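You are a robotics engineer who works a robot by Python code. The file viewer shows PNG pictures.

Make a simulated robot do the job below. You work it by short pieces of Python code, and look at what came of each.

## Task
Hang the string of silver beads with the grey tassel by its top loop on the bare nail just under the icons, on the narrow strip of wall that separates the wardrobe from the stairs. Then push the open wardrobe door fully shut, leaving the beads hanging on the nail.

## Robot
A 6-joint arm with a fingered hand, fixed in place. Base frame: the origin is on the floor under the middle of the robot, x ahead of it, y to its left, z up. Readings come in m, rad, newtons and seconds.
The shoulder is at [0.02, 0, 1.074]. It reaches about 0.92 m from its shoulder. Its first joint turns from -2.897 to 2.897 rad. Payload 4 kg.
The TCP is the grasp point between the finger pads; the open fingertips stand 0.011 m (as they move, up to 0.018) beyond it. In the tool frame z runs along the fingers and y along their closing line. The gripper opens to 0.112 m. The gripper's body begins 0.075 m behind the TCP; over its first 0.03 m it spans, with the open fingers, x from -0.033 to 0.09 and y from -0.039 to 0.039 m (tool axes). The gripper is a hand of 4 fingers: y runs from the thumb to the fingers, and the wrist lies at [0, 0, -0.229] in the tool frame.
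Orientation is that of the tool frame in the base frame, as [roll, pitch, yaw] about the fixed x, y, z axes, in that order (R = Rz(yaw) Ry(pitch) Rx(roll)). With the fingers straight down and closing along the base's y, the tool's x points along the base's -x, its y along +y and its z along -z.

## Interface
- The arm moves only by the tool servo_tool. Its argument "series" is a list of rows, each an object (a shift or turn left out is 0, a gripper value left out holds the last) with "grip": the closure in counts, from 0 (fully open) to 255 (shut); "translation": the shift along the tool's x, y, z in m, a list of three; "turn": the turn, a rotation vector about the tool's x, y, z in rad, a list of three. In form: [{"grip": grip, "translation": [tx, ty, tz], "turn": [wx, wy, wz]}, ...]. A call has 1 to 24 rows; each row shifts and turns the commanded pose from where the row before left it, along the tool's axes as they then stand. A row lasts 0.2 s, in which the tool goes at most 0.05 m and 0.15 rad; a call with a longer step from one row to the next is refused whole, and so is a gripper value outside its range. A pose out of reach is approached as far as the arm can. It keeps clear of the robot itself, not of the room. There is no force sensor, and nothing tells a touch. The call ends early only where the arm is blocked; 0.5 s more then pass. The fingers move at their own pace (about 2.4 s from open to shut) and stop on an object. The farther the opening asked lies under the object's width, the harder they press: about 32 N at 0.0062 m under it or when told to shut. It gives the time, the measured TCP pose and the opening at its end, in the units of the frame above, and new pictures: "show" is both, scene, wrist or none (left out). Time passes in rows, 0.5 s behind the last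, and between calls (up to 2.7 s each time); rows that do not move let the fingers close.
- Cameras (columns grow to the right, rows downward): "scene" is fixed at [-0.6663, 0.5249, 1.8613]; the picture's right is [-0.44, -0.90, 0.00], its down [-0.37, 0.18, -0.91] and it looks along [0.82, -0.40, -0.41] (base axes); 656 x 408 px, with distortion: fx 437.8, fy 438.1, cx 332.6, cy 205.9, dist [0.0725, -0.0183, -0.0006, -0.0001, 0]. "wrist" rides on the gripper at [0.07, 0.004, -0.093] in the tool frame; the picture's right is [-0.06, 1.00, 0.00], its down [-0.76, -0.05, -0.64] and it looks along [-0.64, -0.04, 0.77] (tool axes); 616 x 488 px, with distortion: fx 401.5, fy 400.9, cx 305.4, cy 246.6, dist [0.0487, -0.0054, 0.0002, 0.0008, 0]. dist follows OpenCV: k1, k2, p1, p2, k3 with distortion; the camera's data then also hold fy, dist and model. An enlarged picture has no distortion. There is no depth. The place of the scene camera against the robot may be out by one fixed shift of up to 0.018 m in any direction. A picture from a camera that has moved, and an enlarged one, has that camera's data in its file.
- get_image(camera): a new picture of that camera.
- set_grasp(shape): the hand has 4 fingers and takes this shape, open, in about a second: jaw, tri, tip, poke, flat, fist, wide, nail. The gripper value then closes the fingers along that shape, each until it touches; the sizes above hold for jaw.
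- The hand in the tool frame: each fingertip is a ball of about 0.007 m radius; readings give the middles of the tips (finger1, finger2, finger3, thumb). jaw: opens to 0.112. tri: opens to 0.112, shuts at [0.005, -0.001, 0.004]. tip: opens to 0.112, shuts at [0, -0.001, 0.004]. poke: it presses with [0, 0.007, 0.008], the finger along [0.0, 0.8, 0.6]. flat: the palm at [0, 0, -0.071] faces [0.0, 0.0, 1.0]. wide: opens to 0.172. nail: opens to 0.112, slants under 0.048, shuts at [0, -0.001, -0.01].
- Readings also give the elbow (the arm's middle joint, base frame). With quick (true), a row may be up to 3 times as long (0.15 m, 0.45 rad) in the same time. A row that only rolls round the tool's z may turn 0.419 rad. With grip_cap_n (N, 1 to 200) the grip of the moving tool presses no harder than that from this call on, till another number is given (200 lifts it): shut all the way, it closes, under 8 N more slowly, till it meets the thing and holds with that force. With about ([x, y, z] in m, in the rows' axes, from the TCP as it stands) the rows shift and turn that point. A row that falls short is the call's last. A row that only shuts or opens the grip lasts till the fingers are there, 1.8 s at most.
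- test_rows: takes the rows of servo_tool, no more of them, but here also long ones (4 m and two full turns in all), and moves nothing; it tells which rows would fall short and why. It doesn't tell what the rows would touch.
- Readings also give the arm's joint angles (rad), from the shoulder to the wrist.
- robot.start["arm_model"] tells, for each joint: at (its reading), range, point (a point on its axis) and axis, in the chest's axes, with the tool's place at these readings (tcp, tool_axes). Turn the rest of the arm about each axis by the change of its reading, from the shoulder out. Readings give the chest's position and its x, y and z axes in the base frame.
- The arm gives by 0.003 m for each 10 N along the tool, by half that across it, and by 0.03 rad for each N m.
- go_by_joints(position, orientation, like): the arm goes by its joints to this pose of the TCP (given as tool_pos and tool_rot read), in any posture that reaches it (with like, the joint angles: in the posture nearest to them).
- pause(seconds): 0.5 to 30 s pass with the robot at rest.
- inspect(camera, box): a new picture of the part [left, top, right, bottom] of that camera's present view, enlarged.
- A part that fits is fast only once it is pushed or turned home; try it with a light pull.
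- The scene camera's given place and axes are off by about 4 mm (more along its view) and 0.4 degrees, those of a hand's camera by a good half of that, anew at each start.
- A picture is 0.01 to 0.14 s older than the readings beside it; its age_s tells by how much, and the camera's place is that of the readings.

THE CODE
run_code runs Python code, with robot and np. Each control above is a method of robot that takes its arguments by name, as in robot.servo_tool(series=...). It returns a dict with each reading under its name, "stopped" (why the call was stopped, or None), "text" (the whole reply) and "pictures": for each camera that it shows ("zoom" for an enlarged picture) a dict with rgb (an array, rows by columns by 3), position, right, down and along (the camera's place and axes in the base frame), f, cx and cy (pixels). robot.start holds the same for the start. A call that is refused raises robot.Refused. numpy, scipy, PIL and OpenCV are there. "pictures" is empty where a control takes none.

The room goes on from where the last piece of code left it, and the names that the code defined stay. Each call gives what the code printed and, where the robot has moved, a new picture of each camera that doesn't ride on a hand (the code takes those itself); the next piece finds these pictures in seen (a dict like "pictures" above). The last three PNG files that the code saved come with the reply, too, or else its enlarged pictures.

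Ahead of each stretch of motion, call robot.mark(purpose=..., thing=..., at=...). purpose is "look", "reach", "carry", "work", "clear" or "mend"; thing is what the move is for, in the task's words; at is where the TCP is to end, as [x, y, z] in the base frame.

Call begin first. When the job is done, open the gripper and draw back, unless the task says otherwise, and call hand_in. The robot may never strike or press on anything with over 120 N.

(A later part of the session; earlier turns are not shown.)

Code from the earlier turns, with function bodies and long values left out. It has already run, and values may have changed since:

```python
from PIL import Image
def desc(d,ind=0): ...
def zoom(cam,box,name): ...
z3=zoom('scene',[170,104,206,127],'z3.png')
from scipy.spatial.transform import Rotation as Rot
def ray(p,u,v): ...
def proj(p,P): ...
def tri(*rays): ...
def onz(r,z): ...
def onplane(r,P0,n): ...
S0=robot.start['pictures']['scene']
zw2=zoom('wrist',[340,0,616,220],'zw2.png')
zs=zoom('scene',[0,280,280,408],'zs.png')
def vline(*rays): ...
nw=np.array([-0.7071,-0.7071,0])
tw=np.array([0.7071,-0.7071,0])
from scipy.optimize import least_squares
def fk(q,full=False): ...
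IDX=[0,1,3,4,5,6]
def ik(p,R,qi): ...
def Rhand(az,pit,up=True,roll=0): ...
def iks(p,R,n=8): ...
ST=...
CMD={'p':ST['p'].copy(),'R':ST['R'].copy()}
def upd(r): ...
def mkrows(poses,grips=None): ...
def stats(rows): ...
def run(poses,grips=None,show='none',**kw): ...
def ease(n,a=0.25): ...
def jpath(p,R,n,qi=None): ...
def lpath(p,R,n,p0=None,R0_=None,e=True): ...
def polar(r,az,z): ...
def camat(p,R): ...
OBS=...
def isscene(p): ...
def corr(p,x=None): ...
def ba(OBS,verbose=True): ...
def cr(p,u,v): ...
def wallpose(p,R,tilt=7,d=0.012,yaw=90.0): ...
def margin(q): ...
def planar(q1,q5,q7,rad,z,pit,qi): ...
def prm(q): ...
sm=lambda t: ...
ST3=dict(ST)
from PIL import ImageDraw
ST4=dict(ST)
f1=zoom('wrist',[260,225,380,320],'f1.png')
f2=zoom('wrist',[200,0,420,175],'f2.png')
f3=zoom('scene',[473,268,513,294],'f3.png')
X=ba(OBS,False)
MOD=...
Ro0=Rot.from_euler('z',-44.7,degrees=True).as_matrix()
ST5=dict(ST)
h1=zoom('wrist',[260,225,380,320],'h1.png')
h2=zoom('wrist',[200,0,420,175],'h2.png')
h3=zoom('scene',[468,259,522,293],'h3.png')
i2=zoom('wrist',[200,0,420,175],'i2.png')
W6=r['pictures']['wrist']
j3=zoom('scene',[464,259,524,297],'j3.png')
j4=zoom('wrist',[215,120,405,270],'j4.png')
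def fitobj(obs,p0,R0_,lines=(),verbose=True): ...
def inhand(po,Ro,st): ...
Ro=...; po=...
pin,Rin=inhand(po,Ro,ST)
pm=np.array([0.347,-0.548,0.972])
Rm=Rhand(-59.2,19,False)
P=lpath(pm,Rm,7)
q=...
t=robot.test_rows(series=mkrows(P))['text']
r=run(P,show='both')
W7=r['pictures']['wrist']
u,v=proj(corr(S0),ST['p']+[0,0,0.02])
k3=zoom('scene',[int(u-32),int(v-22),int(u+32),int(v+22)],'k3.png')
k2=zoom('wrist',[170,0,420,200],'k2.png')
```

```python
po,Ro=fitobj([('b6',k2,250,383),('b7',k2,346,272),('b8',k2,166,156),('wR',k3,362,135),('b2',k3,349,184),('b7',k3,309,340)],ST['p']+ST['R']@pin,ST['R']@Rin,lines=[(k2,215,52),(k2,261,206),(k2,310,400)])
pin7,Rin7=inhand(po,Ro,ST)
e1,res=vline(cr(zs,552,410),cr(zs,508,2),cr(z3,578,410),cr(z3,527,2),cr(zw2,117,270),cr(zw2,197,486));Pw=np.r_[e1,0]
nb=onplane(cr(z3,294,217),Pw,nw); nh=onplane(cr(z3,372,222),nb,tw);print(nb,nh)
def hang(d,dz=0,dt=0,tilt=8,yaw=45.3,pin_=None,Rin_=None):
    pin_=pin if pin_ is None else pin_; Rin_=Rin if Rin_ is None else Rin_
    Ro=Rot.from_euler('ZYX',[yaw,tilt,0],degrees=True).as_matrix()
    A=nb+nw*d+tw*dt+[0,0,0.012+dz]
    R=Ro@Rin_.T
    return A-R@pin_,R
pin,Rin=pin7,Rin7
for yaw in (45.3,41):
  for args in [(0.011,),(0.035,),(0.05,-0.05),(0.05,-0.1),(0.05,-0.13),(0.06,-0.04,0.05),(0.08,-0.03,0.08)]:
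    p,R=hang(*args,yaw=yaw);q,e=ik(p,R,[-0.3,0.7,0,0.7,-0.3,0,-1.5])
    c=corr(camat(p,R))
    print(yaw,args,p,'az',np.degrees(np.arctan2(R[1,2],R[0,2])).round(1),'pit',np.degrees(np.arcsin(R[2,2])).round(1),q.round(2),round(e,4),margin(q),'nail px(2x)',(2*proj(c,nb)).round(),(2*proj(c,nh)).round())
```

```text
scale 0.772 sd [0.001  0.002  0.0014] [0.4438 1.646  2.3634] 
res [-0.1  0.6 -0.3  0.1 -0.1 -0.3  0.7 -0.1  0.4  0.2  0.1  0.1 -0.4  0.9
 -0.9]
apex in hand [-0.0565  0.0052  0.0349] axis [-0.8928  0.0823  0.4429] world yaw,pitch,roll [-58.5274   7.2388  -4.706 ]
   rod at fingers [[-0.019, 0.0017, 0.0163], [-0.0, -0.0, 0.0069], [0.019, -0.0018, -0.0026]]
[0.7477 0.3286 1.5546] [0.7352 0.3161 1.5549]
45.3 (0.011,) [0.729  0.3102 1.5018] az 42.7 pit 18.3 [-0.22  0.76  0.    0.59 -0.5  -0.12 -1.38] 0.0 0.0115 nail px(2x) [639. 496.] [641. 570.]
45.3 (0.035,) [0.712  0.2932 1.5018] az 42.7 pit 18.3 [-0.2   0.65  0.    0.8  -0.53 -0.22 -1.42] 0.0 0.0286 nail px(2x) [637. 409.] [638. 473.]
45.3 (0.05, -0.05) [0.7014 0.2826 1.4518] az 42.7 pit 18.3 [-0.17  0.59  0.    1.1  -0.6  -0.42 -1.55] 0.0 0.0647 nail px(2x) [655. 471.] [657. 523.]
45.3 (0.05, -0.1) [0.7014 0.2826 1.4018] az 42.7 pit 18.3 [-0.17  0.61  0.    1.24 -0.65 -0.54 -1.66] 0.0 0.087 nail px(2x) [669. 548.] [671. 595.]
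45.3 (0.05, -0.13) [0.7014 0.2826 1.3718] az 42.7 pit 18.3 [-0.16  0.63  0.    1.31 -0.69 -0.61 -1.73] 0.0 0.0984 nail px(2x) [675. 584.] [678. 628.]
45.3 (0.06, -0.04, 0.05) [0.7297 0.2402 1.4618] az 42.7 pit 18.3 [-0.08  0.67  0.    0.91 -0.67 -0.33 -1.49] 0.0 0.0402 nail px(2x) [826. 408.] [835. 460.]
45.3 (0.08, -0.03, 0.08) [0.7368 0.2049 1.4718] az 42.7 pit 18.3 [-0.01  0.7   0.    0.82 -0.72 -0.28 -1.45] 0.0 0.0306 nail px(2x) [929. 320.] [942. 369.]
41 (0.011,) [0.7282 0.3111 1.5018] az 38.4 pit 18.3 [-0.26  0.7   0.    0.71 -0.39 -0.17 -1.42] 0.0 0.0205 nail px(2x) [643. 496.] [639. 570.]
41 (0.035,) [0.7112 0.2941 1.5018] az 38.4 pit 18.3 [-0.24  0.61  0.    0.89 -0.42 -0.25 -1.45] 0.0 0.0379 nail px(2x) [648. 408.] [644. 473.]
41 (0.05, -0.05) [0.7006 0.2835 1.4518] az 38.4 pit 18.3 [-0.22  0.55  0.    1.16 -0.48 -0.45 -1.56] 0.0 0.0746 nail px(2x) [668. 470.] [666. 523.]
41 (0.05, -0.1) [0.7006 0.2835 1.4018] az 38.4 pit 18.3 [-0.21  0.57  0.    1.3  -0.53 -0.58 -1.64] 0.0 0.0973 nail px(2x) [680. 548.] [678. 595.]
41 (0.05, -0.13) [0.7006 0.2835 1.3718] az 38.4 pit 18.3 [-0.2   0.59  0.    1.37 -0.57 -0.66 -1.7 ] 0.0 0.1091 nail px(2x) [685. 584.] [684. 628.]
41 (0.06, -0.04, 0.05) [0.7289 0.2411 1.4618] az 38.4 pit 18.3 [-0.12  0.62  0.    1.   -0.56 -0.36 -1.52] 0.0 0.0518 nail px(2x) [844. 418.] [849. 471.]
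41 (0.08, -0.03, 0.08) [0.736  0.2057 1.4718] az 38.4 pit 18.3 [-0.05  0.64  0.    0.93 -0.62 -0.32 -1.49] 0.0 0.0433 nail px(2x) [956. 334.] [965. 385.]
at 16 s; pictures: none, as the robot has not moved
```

```python
pa,Ra=hang(0.045,-0.15,0.0,tilt=5,yaw=42)
qb,e=ik(pa,Ra,[-0.2,0.6,0,1.3,-0.5,-0.7,-1.7]);print(pa,qb,e)
c=corr(camat(pa,Ra));print(2*proj(c,nb),2*proj(c,nh))
qa,_=ik(CMD['p'],CMD['R'],ST['q'])
A_,B_=prm(qa),prm(qb)
def pose_s(s,q):
    w=sm((s-0.58)/0.42)
    pr=A_+(B_-A_)*s
    pr[0]-=0.035*np.sin(np.pi*s)
    pr[1]=A_[1]+(B_[1]-A_[1])*(1-(1-s)**1.7)
    return planar(qa[0]+(qb[0]-qa[0])*s,qa[4]*(1-sm(s/0.1))+qb[4]*w,qa[6]+(qb[6]-qa[6])*w,*pr,q)[0]
ss=np.linspace(0,1,101);q=qa;QS=[]
for s in ss: q=pose_s(s,q);QS.append(q)
PP=np.array([fk(q)[0] for q in QS]);L=np.r_[0,np.cumsum(np.linalg.norm(np.diff(PP,axis=0),axis=1))];print('len',L[-1])
P=[];q=qa
for s in np.interp(ease(24,0.13)*L[-1],L,ss):
    q=pose_s(s,q);p,R=fk(q);P.append((p,R))
    tas=p+R@(pin+Rin@MOD['tassel'])
    print(p,q.round(2),'tilt',np.degrees(np.arccos((R@Rin)[2,2])).round(1),'tassel',tas.round(3),'wall',round((p-nb)@nw,3))
rows=mkrows(P);print(stats(rows))
print(robot.test_rows(series=rows)['text'])
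```

```text
[0.7069 0.2891 1.3511] [-0.2023  0.6609  0.      1.3549 -0.6356 -0.7515 -1.7613] 1.9232350820473906e-10
[684.9562 597.7131] [684.9502 640.8013]
len 1.0624607873762446
[ 0.3524 -0.5446  0.9772] [ 1.02  1.14  0.    1.95 -0.   -1.85 -1.57] tilt 8.7 tassel [ 0.336 -0.541  0.839] wall 0.897
[ 0.3683 -0.534   0.9926] [ 0.99  1.1   0.    1.97 -0.   -1.84 -1.57] tilt 8.6 tassel [ 0.352 -0.531  0.854] wall 0.878
[ 0.3944 -0.5153  1.0179] [ 0.94  1.04  0.    2.   -0.   -1.81 -1.57] tilt 8.5 tassel [ 0.378 -0.513  0.88 ] wall 0.847
[ 0.4259 -0.4901  1.0487] [ 0.88  0.96  0.    2.03 -0.   -1.77 -1.57] tilt 8.3 tassel [ 0.41 -0.49  0.91] wall 0.806
[ 0.4565 -0.4627  1.0788] [ 0.81  0.89  0.    2.05 -0.   -1.72 -1.57] tilt 8.1 tassel [ 0.441 -0.464  0.94 ] wall 0.765
[ 0.4861 -0.4333  1.1079] [ 0.75  0.82  0.    2.07 -0.   -1.67 -1.57] tilt 7.9 tassel [ 0.471 -0.436  0.969] wall 0.724
[ 0.5145 -0.4019  1.1361] [ 0.68  0.75  0.    2.07 -0.   -1.61 -1.57] tilt 7.7 tassel [ 0.5   -0.406  0.998] wall 0.681
[ 0.5419 -0.3687  1.1632] [ 0.61  0.7   0.    2.06 -0.   -1.55 -1.57] tilt 7.5 tassel [ 0.529 -0.374  1.025] wall 0.639
[ 0.5681 -0.3336  1.1891] [ 0.55  0.64  0.    2.05 -0.   -1.48 -1.57] tilt 7.3 tassel [ 0.556 -0.34   1.05 ] wall 0.595
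[ 0.5931 -0.2967  1.2137] [ 0.48  0.6   0.    2.02 -0.   -1.42 -1.57] tilt 7.1 tassel [ 0.582 -0.304  1.075] wall 0.552
[ 0.6167 -0.258   1.2368] [ 0.41  0.56  0.    1.99 -0.   -1.35 -1.57] tilt 6.9 tassel [ 0.607 -0.267  1.098] wall 0.507
[ 0.6389 -0.2175  1.2582] [ 0.34  0.53  0.    1.95 -0.   -1.29 -1.57] tilt 6.7 tassel [ 0.63  -0.227  1.119] wall 0.463
[ 0.6593 -0.1749  1.2771] [ 0.27  0.52  0.    1.91 -0.01 -1.23 -1.58] tilt 6.3 tassel [ 0.652 -0.184  1.138] wall 0.419
[ 0.6769 -0.1297  1.2921] [ 0.21  0.51  0.    1.86 -0.07 -1.18 -1.59] tilt 5.2 tassel [ 0.672 -0.137  1.153] wall 0.374
[ 0.6915 -0.0825  1.3044] [ 0.16  0.5   0.    1.82 -0.14 -1.14 -1.61] tilt 4.3 tassel [ 0.688 -0.086  1.165] wall 0.33
[ 0.703  -0.034   1.3147] [ 0.11  0.51  0.    1.78 -0.22 -1.1  -1.64] tilt 3.8 tassel [ 0.7   -0.034  1.175] wall 0.288
[0.7116 0.0153 1.3236] [ 0.06  0.52  0.    1.73 -0.31 -1.05 -1.66] tilt 4.0 tassel [0.708 0.018 1.184] wall 0.247
[0.7172 0.0653 1.3311] [ 0.02  0.53  0.    1.67 -0.39 -1.   -1.69] tilt 4.4 tassel [0.713 0.069 1.192] wall 0.208
[0.7199 0.1157 1.3376] [-0.03  0.56  0.    1.61 -0.47 -0.94 -1.71] tilt 4.7 tassel [0.715 0.12  1.198] wall 0.17
[0.7197 0.1663 1.3431] [-0.07  0.58  0.    1.54 -0.54 -0.88 -1.73] tilt 4.8 tassel [0.714 0.169 1.204] wall 0.135
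[0.7166 0.2168 1.3475] [-0.12  0.61  0.    1.46 -0.59 -0.82 -1.75] tilt 4.9 tassel [0.71  0.217 1.208] wall 0.101
[0.712  0.2571 1.3501] [-0.16  0.64  0.    1.4  -0.63 -0.78 -1.76] tilt 5.0 tassel [0.707 0.255 1.211] wall 0.076
[0.7083 0.2812 1.351 ] [-0.19  0.66  0.    1.37 -0.63 -0.76 -1.76] tilt 5.0 tassel [0.704 0.277 1.212] wall 0.061
[0.7069 0.2891 1.3511] [-0.2   0.66  0.    1.35 -0.64 -0.75 -1.76] tilt 5.0 tassel [0.703 0.285 1.212] wall 0.057
(24, np.float64(0.05089520375986946), np.float64(0.1134402683609531))
every row is in reach
fingertips at the last pose, as now bent (base frame): [[0.708, 0.304, 1.337], [0.702, 0.3, 1.355], [0.701, 0.288, 1.372], [0.713, 0.287, 1.353]]
at 16 s; pictures: scene
```

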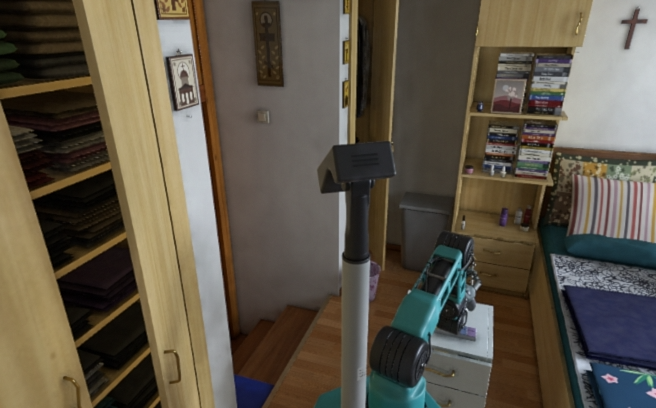

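```python
def jac(q):
    p,R=fk(q);J=[]
    for i in IDX:
        q2=q.copy();q2[i]+=1e-5;p2_,R2_=fk(q2)
        J.append(np.r_[(p2_-p),0.3*Rot.from_matrix(R2_@R.T).as_rotvec()]/1e-5)
    return np.array(J).T
def pose_s(s,q):
    w=sm((s-0.6)/0.4)
    pr=A_+(B_-A_)*s
    pr[0]-=0.045*np.sin(np.pi*s)
    pr[1]=A_[1]+(B_[1]-A_[1])*(1-(1-s)**1.7)
    return planar(qa[0]+(qb[0]-qa[0])*s,qa[4]*(1-sm(s/0.1))+qb[4]*w,qa[6]+(qb[6]-qa[6])*w,*pr,q)[0]
q=qa;QS=[]
for s in ss: q=pose_s(s,q);QS.append(q)
PP=np.array([fk(q)[0] for q in QS]);L=np.r_[0,np.cumsum(np.linalg.norm(np.diff(PP,axis=0),axis=1))];print('len',L[-1])
P=[];q=qa
for s in np.interp(ease(24,0.115)*L[-1],L,ss):
    q=pose_s(s,q);p,R=fk(q);P.append((p,R));J=jac(q)
    print(p,q.round(2),round(np.linalg.det(J)*1e3,3),np.linalg.svd(J)[1][-1].round(4))
rows=mkrows(P);print(stats(rows))
print(robot.test_rows(series=rows)['text'])
```

```text
len 1.0566982623025094
[ 0.3528 -0.544   0.9778] [ 1.02  1.14  0.    1.95 -0.   -1.85 -1.57] 0.6 0.058
[ 0.3699 -0.5316  0.9948] [ 0.99  1.1   0.    1.98 -0.   -1.84 -1.57] 0.579 0.0563
[ 0.3975 -0.5098  1.0224] [ 0.93  1.03  0.    2.02 -0.   -1.81 -1.57] 0.538 0.0529
[ 0.4272 -0.4837  1.0525] [ 0.87  0.95  0.    2.05 -0.   -1.77 -1.57] 0.485 0.0483
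[ 0.456  -0.4557  1.0819] [ 0.81  0.88  0.    2.08 -0.   -1.73 -1.57] 0.426 0.0428
[ 0.4837 -0.426   1.1105] [ 0.74  0.81  0.    2.09 -0.   -1.68 -1.57] 0.36 0.0365
[ 0.5105 -0.3945  1.1382] [ 0.68  0.74  0.    2.1  -0.   -1.62 -1.57] 0.289 0.0295
[ 0.5364 -0.3615  1.1649] [ 0.61  0.68  0.    2.09 -0.   -1.56 -1.57] 0.213 0.0218
[ 0.5613 -0.3268  1.1905] [ 0.54  0.63  0.    2.08 -0.   -1.5  -1.57] 0.133 0.0135
[ 0.5853 -0.2906  1.2147] [ 0.47  0.58  0.    2.06 -0.   -1.44 -1.57] 0.049 0.005
[ 0.6083 -0.2528  1.2375] [ 0.41  0.54  0.    2.03 -0.   -1.37 -1.57] -0.038 0.0038
[ 0.6301 -0.2134  1.2586] [ 0.34  0.52  0.    1.99 -0.   -1.31 -1.57] -0.126 0.0127
[ 0.6506 -0.1724  1.2778] [ 0.27  0.5   0.    1.94 -0.   -1.25 -1.57] -0.215 0.0214
[ 0.6687 -0.1286  1.293 ] [ 0.21  0.49  0.    1.89 -0.05 -1.2  -1.59] -0.293 0.0289
[ 0.6838 -0.0828  1.3052] [ 0.15  0.49  0.    1.85 -0.12 -1.15 -1.61] -0.364 0.0358
[ 0.696  -0.0357  1.3153] [ 0.11  0.49  0.    1.8  -0.2  -1.11 -1.63] -0.435 0.0426
[0.7054 0.0124 1.3239] [ 0.06  0.5   0.    1.75 -0.29 -1.06 -1.66] -0.51 0.05
[0.7119 0.0612 1.3312] [ 0.02  0.52  0.    1.7  -0.37 -1.02 -1.68] -0.591 0.0582
[0.7157 0.1104 1.3375] [-0.03  0.54  0.    1.64 -0.45 -0.96 -1.71] -0.678 0.0676
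[0.7168 0.1599 1.3427] [-0.07  0.57  0.    1.57 -0.52 -0.9  -1.73] -0.769 0.0782
[0.7151 0.2094 1.347 ] [-0.12  0.6   0.    1.49 -0.58 -0.84 -1.75] -0.857 0.0896
[0.7114 0.2536 1.3499] [-0.16  0.63  0.    1.41 -0.62 -0.78 -1.76] -0.924 0.0999
[0.7081 0.2803 1.351 ] [-0.19  0.65  0.    1.37 -0.63 -0.76 -1.76] -0.954 0.1053
[0.7069 0.2891 1.3511] [-0.2   0.66  0.    1.35 -0.64 -0.75 -1.76] -0.961 0.1067
(24, np.float64(0.04976079997421967), np.float64(0.11242657133131755))
every row is in reach
fingertips at the last pose, as now bent (base frame): [[0.708, 0.304, 1.338], [0.703, 0.3, 1.356], [0.701, 0.288, 1.372], [0.713, 0.287, 1.354]]
at 16 s; pictures: scene
```

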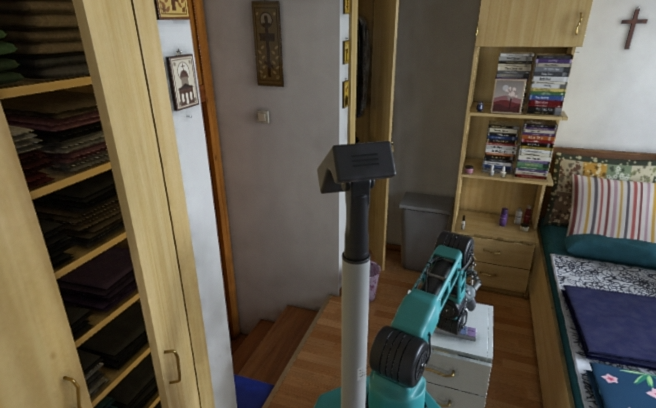

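```python
robot.mark(purpose='carry',thing='string of silver beads',at=[0.729,0.311,1.502])
r=run(P,show='both')
W8=r['pictures']['wrist'];ST8=dict(ST)
Image.fromarray(W8['rgb']).resize((1232,976),Image.LANCZOS).save('w8.png')
A8=ST['p']+ST['R']@pin
u,v=proj(corr(S0),A8-[0,0,0.03]);print(u,v)
l3=zoom('scene',[int(u-32),int(v-20),int(u+32),int(v+20)],'l3.png')
l1=zoom('wrist',[290,265,400,352],'l1.png')
```

```text
stopped None t 21.9 p [0.7048 0.2904 1.3521] perr [-0.0021  0.0013  0.001 ] rerr [-0.0004 -0.0013  0.0019] 
q [-0.202  0.656  0.     1.358 -0.639 -0.75  -1.763] gap 0.0 tips [[0.0181, 0.0067, 0.0045], [-0.0003, 0.0084, 0.0048], [-0.0189, 0.0023, 0.0029], [0.0, -0.0069, 0.0025]]
205.18183668092004 169.62080157196826
l3.png (412, 656, 3) {'position': array([-0.6663,  0.5249,  1.8613]), 'right': array([-0.4413, -0.8974,  0.    ]), 'down': array([-0.3653,  0.1796, -0.9134]), 'along': array([ 0.8197, -0.403 , -0.4071]), 'f': 4512.3, 'cx': 1633.0, 'cy': 583.2, 'age_s': 0.047}
l1.png (488, 616, 3) {'position': array([0.6501, 0.2582, 1.2538]), 'right': array([-0.6726,  0.7266,  0.1404]), 'down': array([-0.5996, -0.6462,  0.4721]), 'along': array([0.4338, 0.2334, 0.8703]), 'f': 2254.0, 'cx': 86.4, 'cy': -103.1, 'age_s': 0.031}
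at 22 s; pictures: scene, w8.png, l3.png, l1.png
```

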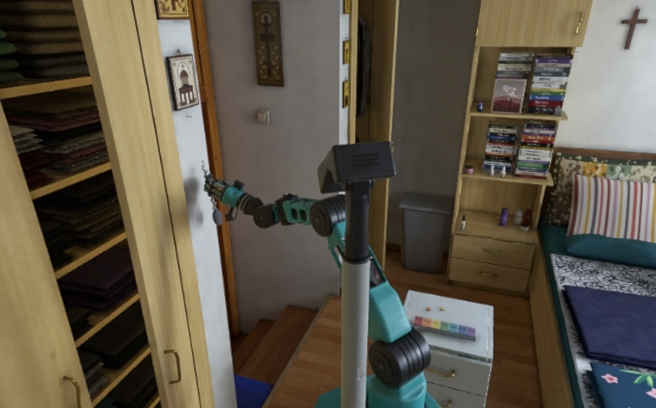

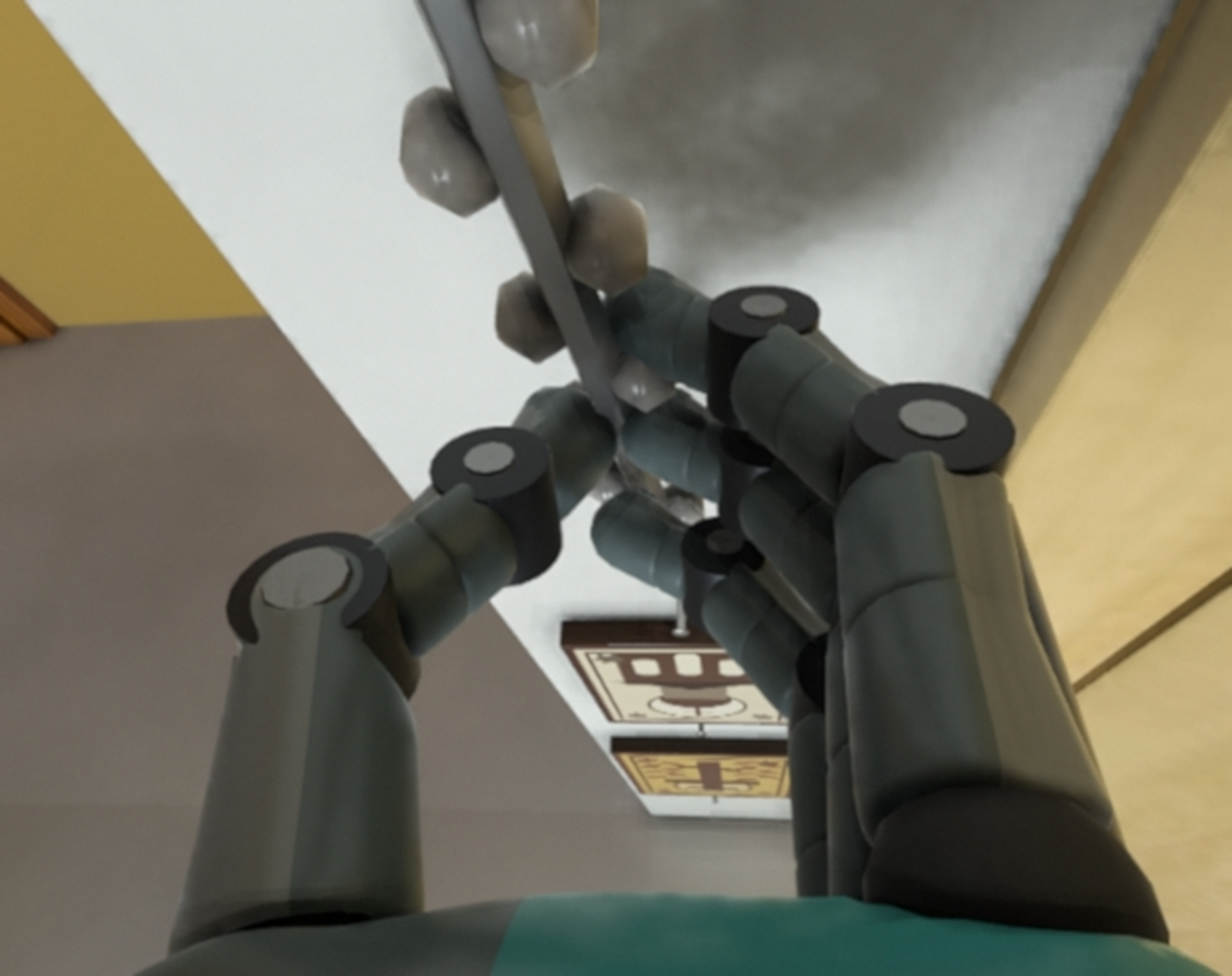

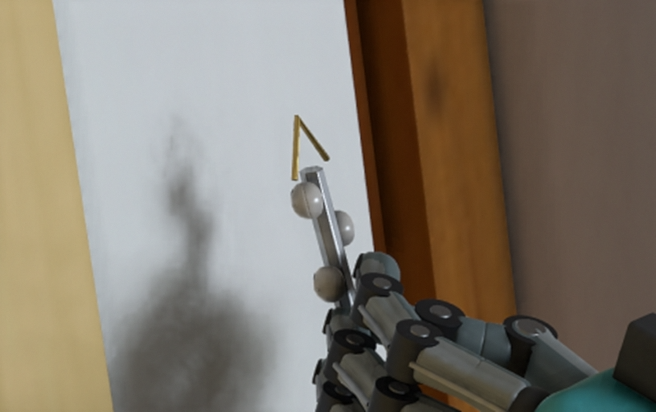

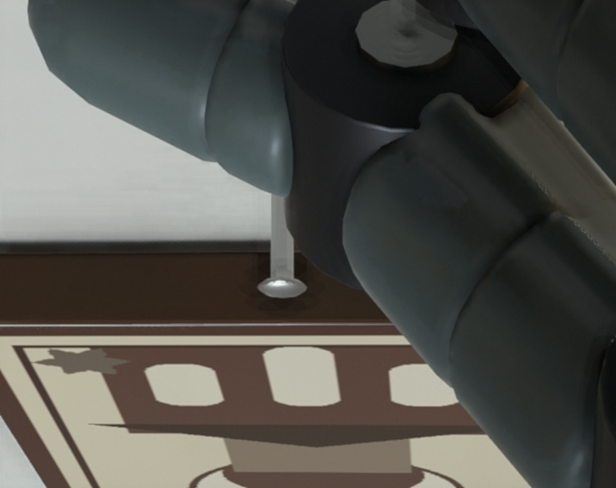

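```python
l2=zoom('wrist',[170,0,420,200],'l2.png')
l4=zoom('scene',[165,150,285,230],'l4.png')
l5=zoom('wrist',[265,170,385,280],'l5.png')
```

```text
l2.png (488, 616, 3) {'position': array([0.6501, 0.2582, 1.2538]), 'right': array([-0.6726,  0.7266,  0.1404]), 'down': array([-0.5996, -0.6462,  0.4721]), 'along': array([0.4338, 0.2334, 0.8703]), 'f': 994.5, 'cx': 333.6, 'cy': 602.1, 'age_s': 0.031}
l4.png (412, 656, 3) {'position': array([-0.6663,  0.5249,  1.8613]), 'right': array([-0.4413, -0.8974,  0.    ]), 'down': array([-0.3653,  0.1796, -0.9134]), 'along': array([ 0.8197, -0.403 , -0.4071]), 'f': 2258.4, 'cx': 878.3, 'cy': 287.3, 'age_s': 0.047}
l5.png (488, 616, 3) {'position': array([0.6501, 0.2582, 1.2538]), 'right': array([-0.6726,  0.7266,  0.1404]), 'down': array([-0.5996, -0.6462,  0.4721]), 'along': array([0.4338, 0.2334, 0.8703]), 'f': 1780.5, 'cx': 221.5, 'cy': 339.3, 'age_s': 0.031}
at 22 s; pictures: l2.png, l4.png, l5.png
```

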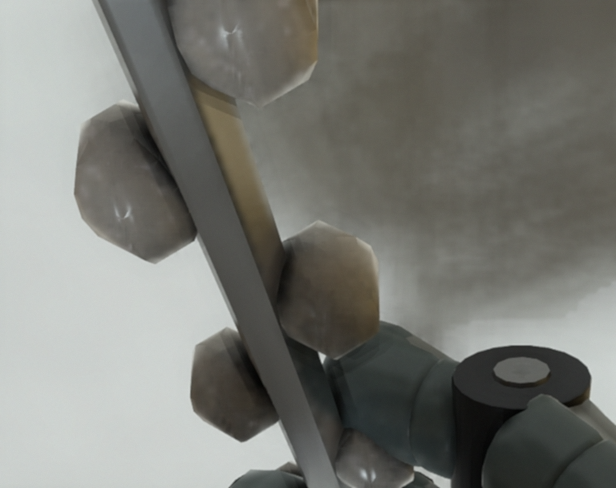

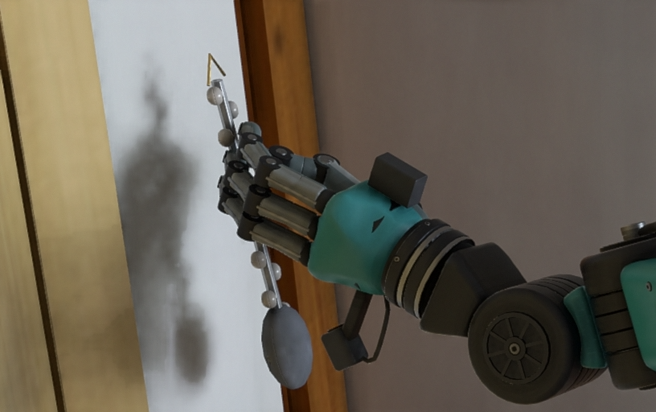

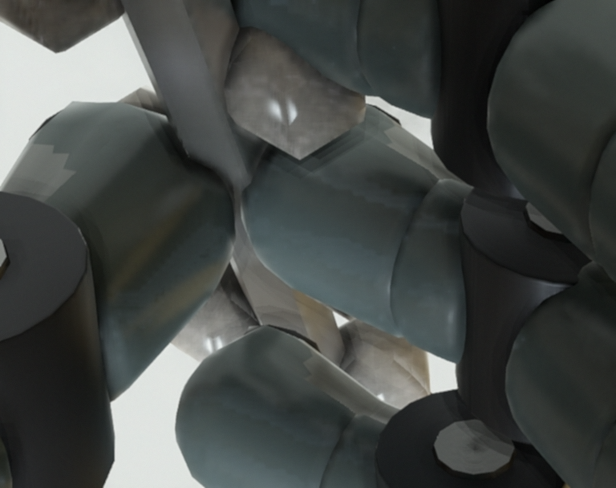

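```python
OBS['nailhead']=[(l1,282,288),(z3,372,222)]
print('nail tri before',tri(cr(l1,282,288),cr(z3,372,222)))
X=ba(OBS,False)
nh=X['nailhead'];print('nailhead',nh,[np.round(proj(corr(p),nh)-[u,v],1).tolist() for p,u,v in OBS['nailhead']])
# nail direction from the shaft in both pictures
def plane(p,a,b): n=np.cross(cr(p,*a)[1],cr(p,*b)[1]);return n/np.linalg.norm(n)
dn=np.cross(plane(l1,(282,288),(282,198)),plane(z3,(372,222),(298,217)));dn/=np.linalg.norm(dn);print('dir',dn)
nb=onplane(cr(z3,296,217),nh,tw);print('nail base',nb,np.linalg.norm(nb-nh))
obs8=[('apex',l3,297,117),('wL',l3,294,179),('wR',l3,327,159),('rodtop',l3,312,170),('b1',l3,306,200),('b2',l3,339,229),('b3',l3,329,283),('b9',l4,259,259),('b11',l4,269,298),('b8',l2,135,182),('b7',l2,330,290),('b6',l2,237,384)]
po,Ro=fitobj(obs8,ST['p']+ST['R']@pin,ST['R']@Rin,lines=[(l2,198,130),(l2,235,220),(l2,305,400)])
pin8,Rin8=inhand(po,Ro,ST)
print('apex rel nail head: out, along wall(right), up',(po-nh)@nw,(po-nh)@tw,(po-nh)[2])
for t in ST['tips']: print(proj(corr(l3),ST['p']+ST['R']@t))
print('tassel',proj(corr(l4),po+Ro@MOD['tassel']))
```

```text
nail tri before (array([0.7358, 0.316 , 1.5548]), [1.3397134622167044e-05, 1.3397134622083867e-05])
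cal [-0.0015 -0.0047 -0.0031 -0.0014 -0.0013  0.0012  0.0003 -0.001  -0.0018
  0.0004 -0.0033 -0.0014] 
sd [0.004  0.003  0.0042 0.0022 0.0024 0.0014 0.0012 0.0008 0.0008 0.0019
 0.0013 0.0017] cost 9.068740918397944
nailhead [0.7358 0.316  1.5548] [[-0.0, 0.0], [-0.0, 0.0]]
dir [ 0.7065  0.7076 -0.0134]
nail base [0.7481 0.3283 1.5545] 0.01739105803251539
scale 0.843 sd [0.0014 0.0005 0.0006] [0.5797 0.7621 1.9832] 
res [-0.3 -0.2  0.3  0.1 -0.2  0.1 -0.4 -0.2  0.1  0.1  0.  -0.   0.1  0.1
  0.1 -0.1  0.3 -0.1  0.3 -0.4  0.7 -0.3  0.2  0.5 -0.1  0.5  0.4]
apex in hand [-0.0564  0.0093  0.0397] axis [-0.8653  0.1228  0.486 ] world yaw,pitch,roll [47.1679  8.0756 -1.6769]
   rod at fingers [[-0.019, 0.004, 0.0187], [0.0, 0.0013, 0.008], [0.019, -0.0014, -0.0026]]
apex rel nail head: out, along wall(right), up 0.02343353572504202 -0.006631614215342131 -0.13513300964615027
[334.4148 370.2803]
[344.0724 322.0754]
[375.2552 269.9468]
[380.0958 314.1372]
tassel [291.0264 351.2187]
at 22 s; pictures: none, as the robot has not moved
```

```python
pin,Rin=pin8,Rin8
def goto_apex(A,Ro_t,n,show='none',grips=None,bow=0.0):
    R=Ro_t@Rin.T;p=A-R@pin
    off=ST['p']-CMD['p'];Roff=ST['R']@CMD['R'].T
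    P=lpath(p-off,Roff.T@R,n)
    if bow: P=[(pp+nw*bow*np.sin(np.pi*s),RR) for (pp,RR),s in zip(P,ease(n))]
    t=robot.test_rows(series=mkrows(P))['text'];assert 'every row' in t,t
    return run(P,show=show,grips=grips)
Rt=Rot.from_euler('ZYX',[45.0,8,-0.5],degrees=True).as_matrix()
r=goto_apex(nh+nw*0.010+[0,0,0.012],Rt,7,bow=0.004)
ST9=dict(ST)
m3=zoom('scene',[173,104,213,140],'m3.png')
m2=zoom('wrist',[170,0,420,200],'m2.png')
m5=zoom('wrist',[265,170,385,300],'m5.png')
```

```text
stopped None t 23.6 p [0.7176 0.2973 1.4998] perr [-0.002   0.0019  0.0016] rerr [ 0.0011 -0.0013 -0.0023] 
q [-0.262  0.627  0.     0.899 -0.37  -0.328 -1.445] gap 0.0 tips [[0.0181, 0.0067, 0.0045], [-0.0003, 0.0084, 0.0048], [-0.0189, 0.0023, 0.0029], [0.0, -0.0069, 0.0025]]
m3.png (412, 656, 3) {'position': array([-0.6663,  0.5249,  1.8613]), 'right': array([-0.4413, -0.8974,  0.    ]), 'down': array([-0.3653,  0.1796, -0.9134]), 'along': array([ 0.8197, -0.403 , -0.4071]), 'f': 5046.1, 'cx': 1921.0, 'cy': 1162.1, 'age_s': 0.071}
m2.png (488, 616, 3) {'position': array([0.6605, 0.2709, 1.4016]), 'right': array([-0.6363,  0.7542,  0.1623]), 'down': array([-0.6218, -0.6259,  0.4708]), 'along': array([0.4567, 0.1987, 0.8671]), 'f': 994.5, 'cx': 333.6, 'cy': 602.1, 'age_s': 0.055}
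m5.png (488, 616, 3) {'position': array([0.6605, 0.2709, 1.4016]), 'right': array([-0.6363,  0.7542,  0.1623]), 'down': array([-0.6218, -0.6259,  0.4708]), 'along': array([0.4567, 0.1987, 0.8671]), 'f': 1506.5, 'cx': 234.7, 'cy': 287.1, 'age_s': 0.055}
at 24 s; pictures: scene, m3.png, m2.png, m5.png
```

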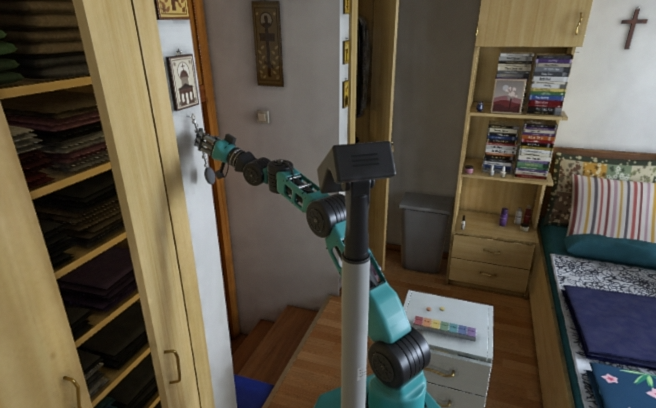

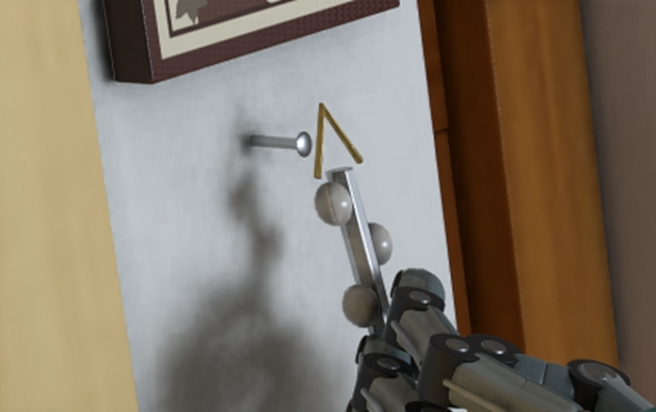

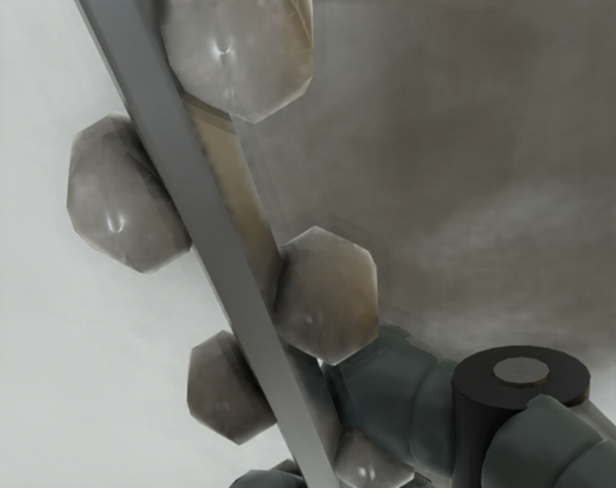

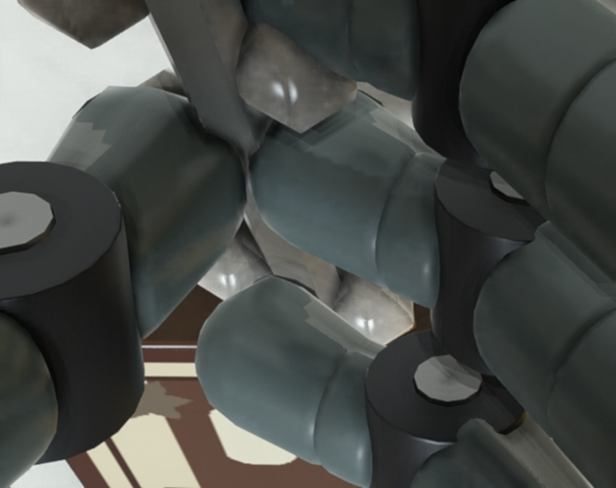

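```python
obs9=[('apex',m3,321,104),('wL',m3,318,177),('wR',m3,361,162),('rodtop',m3,340,171),('b1',m3,333,204),('b2',m3,374,244),('b3',m3,361,305),('b8',m2,129,194),('b7',m2,326,295),('b6',m2,234,387)]
po,Ro=fitobj(obs9,ST['p']+ST['R']@pin,ST['R']@Rin,lines=[(m2,192,135),(m2,231,225),(m2,303,400)])
pin9,Rin9=inhand(po,Ro,ST)
def rel(P_): return np.array([(P_-nh)@nw,(P_-nh)@tw,(P_-nh)[2]])
print('apex rel',rel(po),'hole',rel(po+Ro@[0,0,-0.012]),'nail px',proj(corr(m3),nh))
def overlay(p,po,Ro,name,sc=0.84,k=2):
    im=Image.fromarray(p['rgb']).resize((p['rgb'].shape[1]*k,p['rgb'].shape[0]*k),Image.LANCZOS);dr=ImageDraw.Draw(im);c=corr(p)
    pr=lambda v:tuple(k*proj(c,po+Ro@(np.array(v)*[1,sc,1]))+(k-1)/2)
    for n in MOD:
        if n[0]=='b':
            C=MOD[n];w=po+Ro@C-c['position'];w=Ro.T@w/np.linalg.norm(w);a=np.cross(w,[0,1,0]);a/=np.linalg.norm(a);b=np.cross(w,a)
            dr.line([pr(C+0.0057*(a*np.cos(t)+b*np.sin(t))) for t in np.linspace(0,6.29,30)],fill='red')
    dr.line([pr(MOD['wL']),pr(MOD['apex']),pr(MOD['wR'])],fill='lime')
    for y in(-0.0036,0.0036): dr.line([pr([0,y,z]) for z in np.linspace(-0.0174,-0.14,20)],fill='cyan')
    dr.line([tuple(k*proj(c,Q)) for Q in(nb,nh)],fill='yellow')
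    im.save(name)
m6=zoom('wrist',[280,205,380,285],'m6.png')
overlay(m6,po,Ro,'o6.png');overlay(m2,po,Ro,'o2.png');overlay(m3,po,Ro,'o3.png')
```

```text
scale 0.829 sd [0.0015 0.0004 0.0006] [0.5987 0.7227 1.9389] 
res [-0.1  0.3 -0.3  0.  -0.7  0.1 -0.6 -0.3 -0.1  0.1 -0.1  0.1 -0.2  0.1
  0.6 -1.2  1.1 -0.4  0.4  1.3 -0.1  0.7  1.3]
apex in hand [-0.0542  0.0098  0.041 ] axis [-0.8544  0.1194  0.5057] world yaw,pitch,roll [43.1052  9.1981 -0.3881]
   rod at fingers [[-0.019, 0.0049, 0.0202], [0.0, 0.0022, 0.0089], [0.019, -0.0004, -0.0023]]
apex rel [ 0.0075 -0.0007  0.0111] hole [ 0.0094 -0.0007 -0.0008] nail px [303.7825 143.8291]
m6.png (488, 616, 3) {'position': array([0.6605, 0.2709, 1.4016]), 'right': array([-0.6363,  0.7542,  0.1623]), 'down': array([-0.6218, -0.6259,  0.4708]), 'along': array([0.4567, 0.1987, 0.8671]), 'f': 2447.3, 'cx': 158.3, 'cy': 253.5, 'age_s': 0.055}
at 24 s; pictures: o6.png, o2.png, o3.png
```

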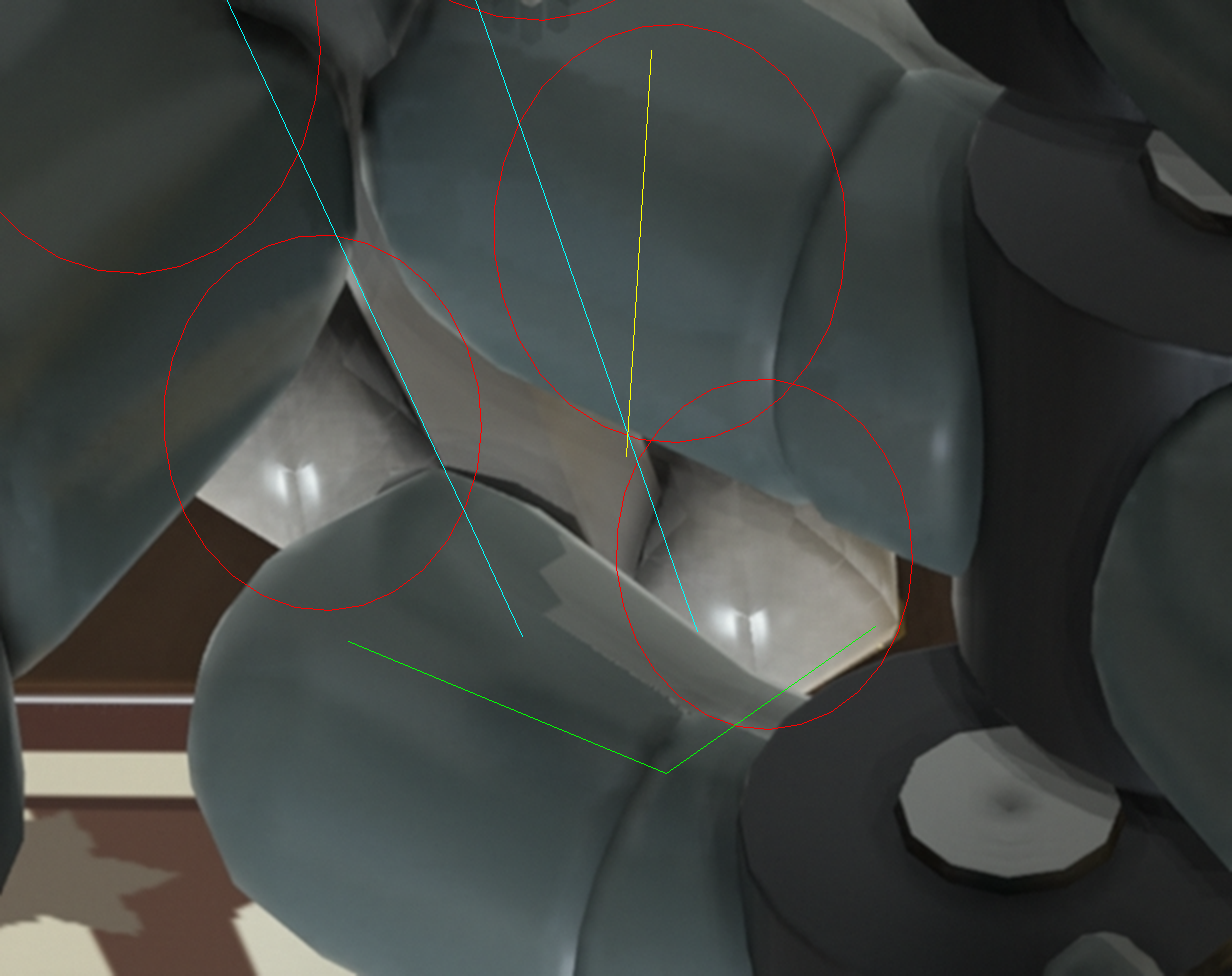

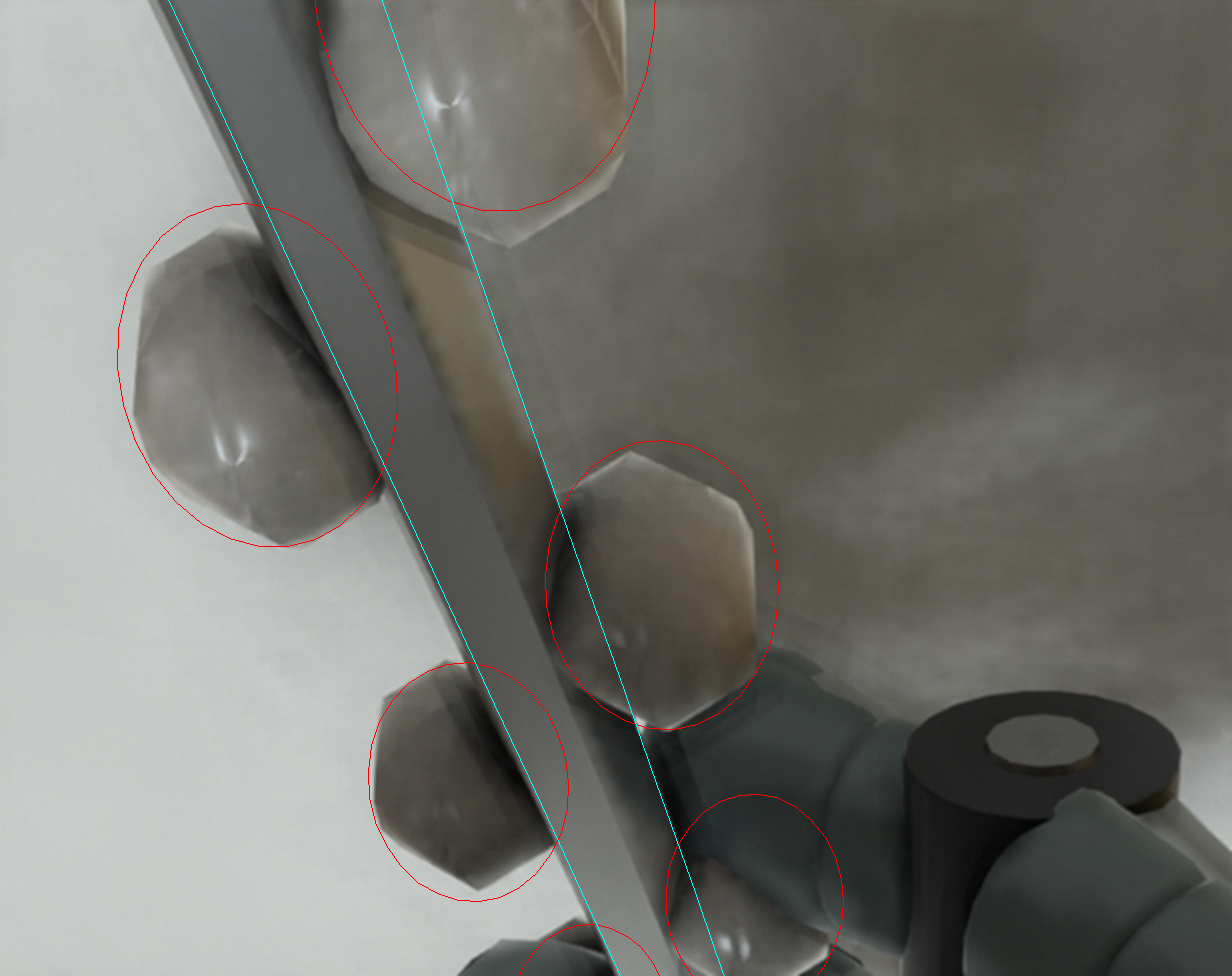

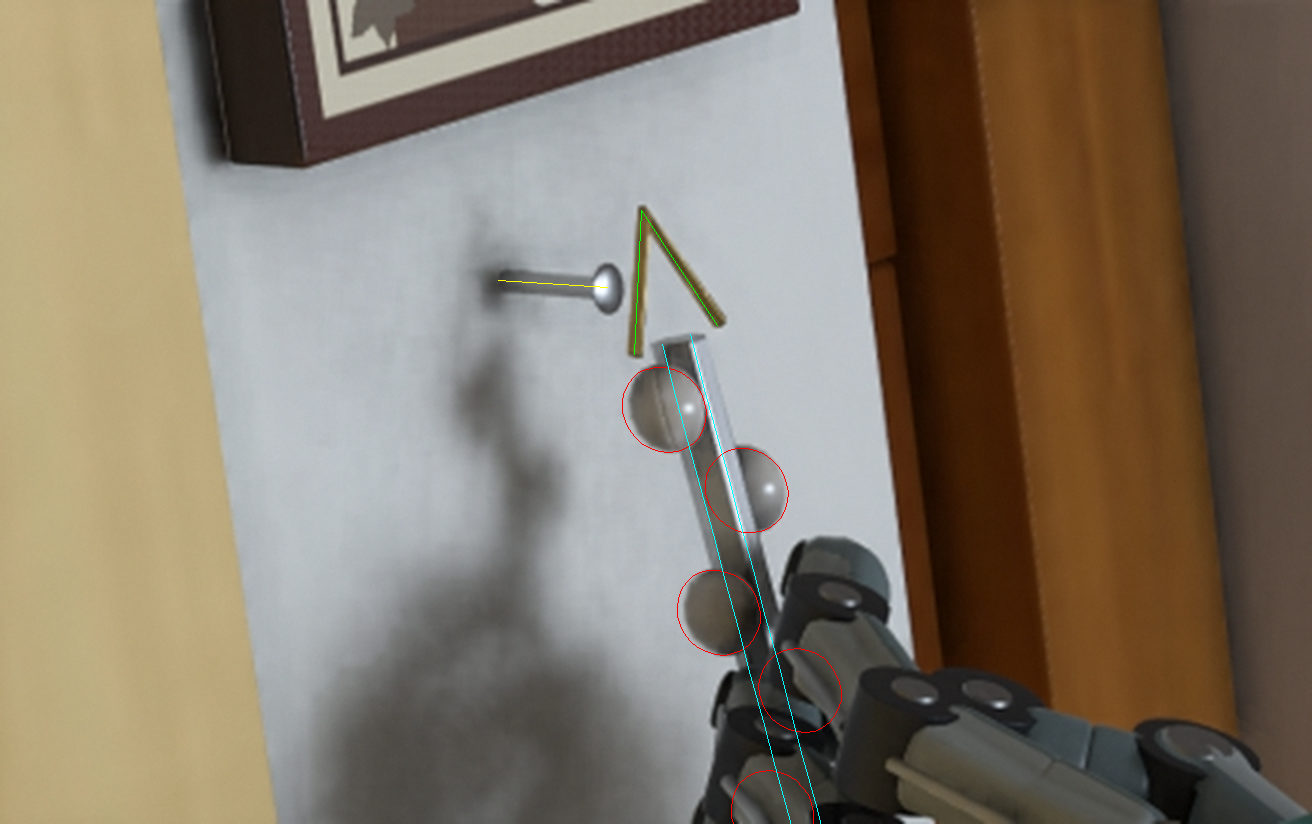

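```python
up=np.array([0,0,1.]);c0=CMD['p'].copy();Rc=CMD['R'].copy()
steps=[(0.002,0.0007,0.001),(0.007,0.0009,0.0012),(0.013,0.001,0.0012),(0.0165,0.001,0.0005),(0.0165,0.001,-0.0035)]
P=[(c0-nw*a+tw*b+up*c,Rc) for a,b,c in steps]
t=robot.test_rows(series=mkrows(P))['text'];assert 'every row' in t,t
r=run(P)
ST10=dict(ST)
n3=zoom('scene',[171,104,207,134],'n3.png')
n2=zoom('wrist',[170,0,420,200],'n2.png')
n4=zoom('scene',[165,100,255,190],'n4.png')
```

```text
stopped None t 25.0 p [0.7305 0.3081 1.497 ] perr [-0.0015  0.0018  0.0023] rerr [ 0.0014 -0.0043  0.0013] 
q [-0.278  0.689  0.     0.792 -0.351 -0.288 -1.429] gap 0.0 tips [[0.0181, 0.0067, 0.0045], [0.0008, 0.0069, 0.0046], [-0.0189, 0.0023, 0.0029], [0.0, -0.0069, 0.0025]]
n3.png (412, 656, 3) {'position': array([-0.6663,  0.5249,  1.8613]), 'right': array([-0.4413, -0.8974,  0.    ]), 'down': array([-0.3653,  0.1796, -0.9134]), 'along': array([ 0.8197, -0.403 , -0.4071]), 'f': 6044.6, 'cx': 2289.1, 'cy': 1392.1, 'age_s': 0.069}
n2.png (488, 616, 3) {'position': array([0.6719, 0.281 , 1.3986]), 'right': array([-0.6373,  0.7539,  0.1592]), 'down': array([-0.6228, -0.6256,  0.4699]), 'along': array([0.4538, 0.2003, 0.8683]), 'f': 994.5, 'cx': 333.6, 'cy': 602.1, 'age_s': 0.053}
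n4.png (412, 656, 3) {'position': array([-0.6663,  0.5249,  1.8613]), 'right': array([-0.4413, -0.8974,  0.    ]), 'down': array([-0.3653,  0.1796, -0.9134]), 'along': array([ 0.8197, -0.403 , -0.4071]), 'f': 2014.9, 'cx': 886.9, 'cy': 483.8, 'age_s': 0.069}
at 25 s; pictures: scene, n3.png, n2.png, n4.png
```

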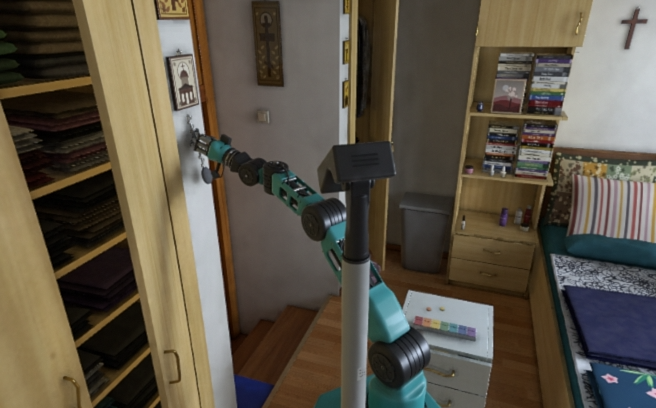

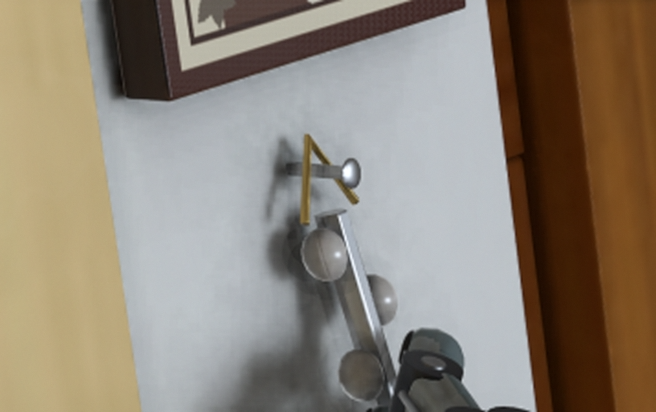

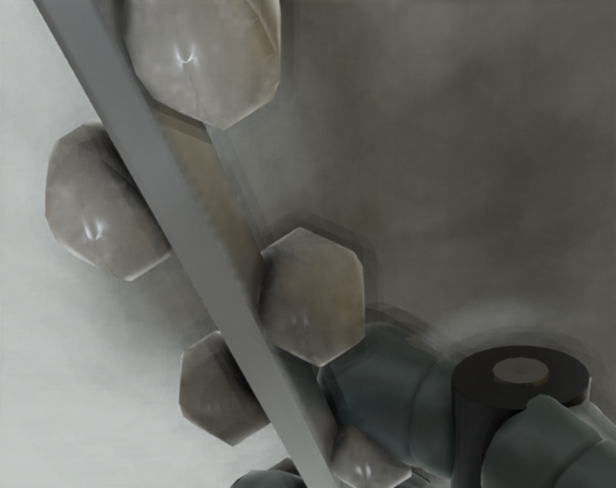

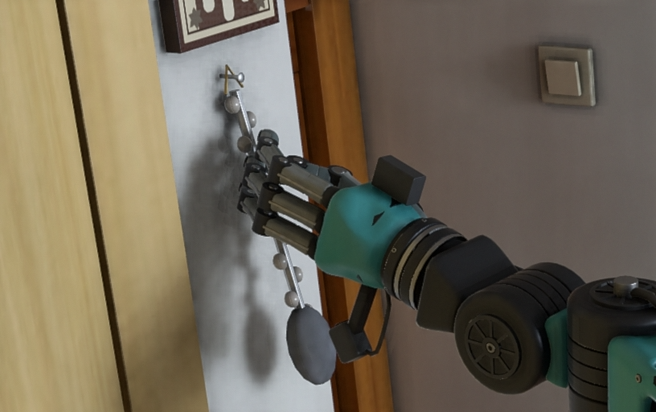

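```python
o1=zoom('scene',[180,109,198,124],'o1.png')
o2=zoom('scene',[0,0,220,140],'o2.png')
o3=zoom('scene',[20,300,220,408],'o3.png')
```

```text
o1.png (412, 656, 3) {'position': array([-0.6663,  0.5249,  1.8613]), 'right': array([-0.4413, -0.8974,  0.    ]), 'down': array([-0.3653,  0.1796, -0.9134]), 'along': array([ 0.8197, -0.403 , -0.4071]), 'f': 7064.6, 'cx': 2620.0, 'cy': 1631.5, 'age_s': 0.069}
o2.png (412, 656, 3) {'position': array([-0.6663,  0.5249,  1.8613]), 'right': array([-0.4413, -0.8974,  0.    ]), 'down': array([-0.3653,  0.1796, -0.9134]), 'along': array([ 0.8197, -0.403 , -0.4071]), 'f': 1302.2, 'cx': 967.3, 'cy': 600.3, 'age_s': 0.069}
o3.png (412, 656, 3) {'position': array([-0.6663,  0.5249,  1.8613]), 'right': array([-0.4413, -0.8974,  0.    ]), 'down': array([-0.3653,  0.1796, -0.9134]), 'along': array([ 0.8197, -0.403 , -0.4071]), 'f': 1495.6, 'cx': 1033.9, 'cy': -285.6, 'age_s': 0.069}
at 25 s; pictures: o1.png, o2.png, o3.png
```

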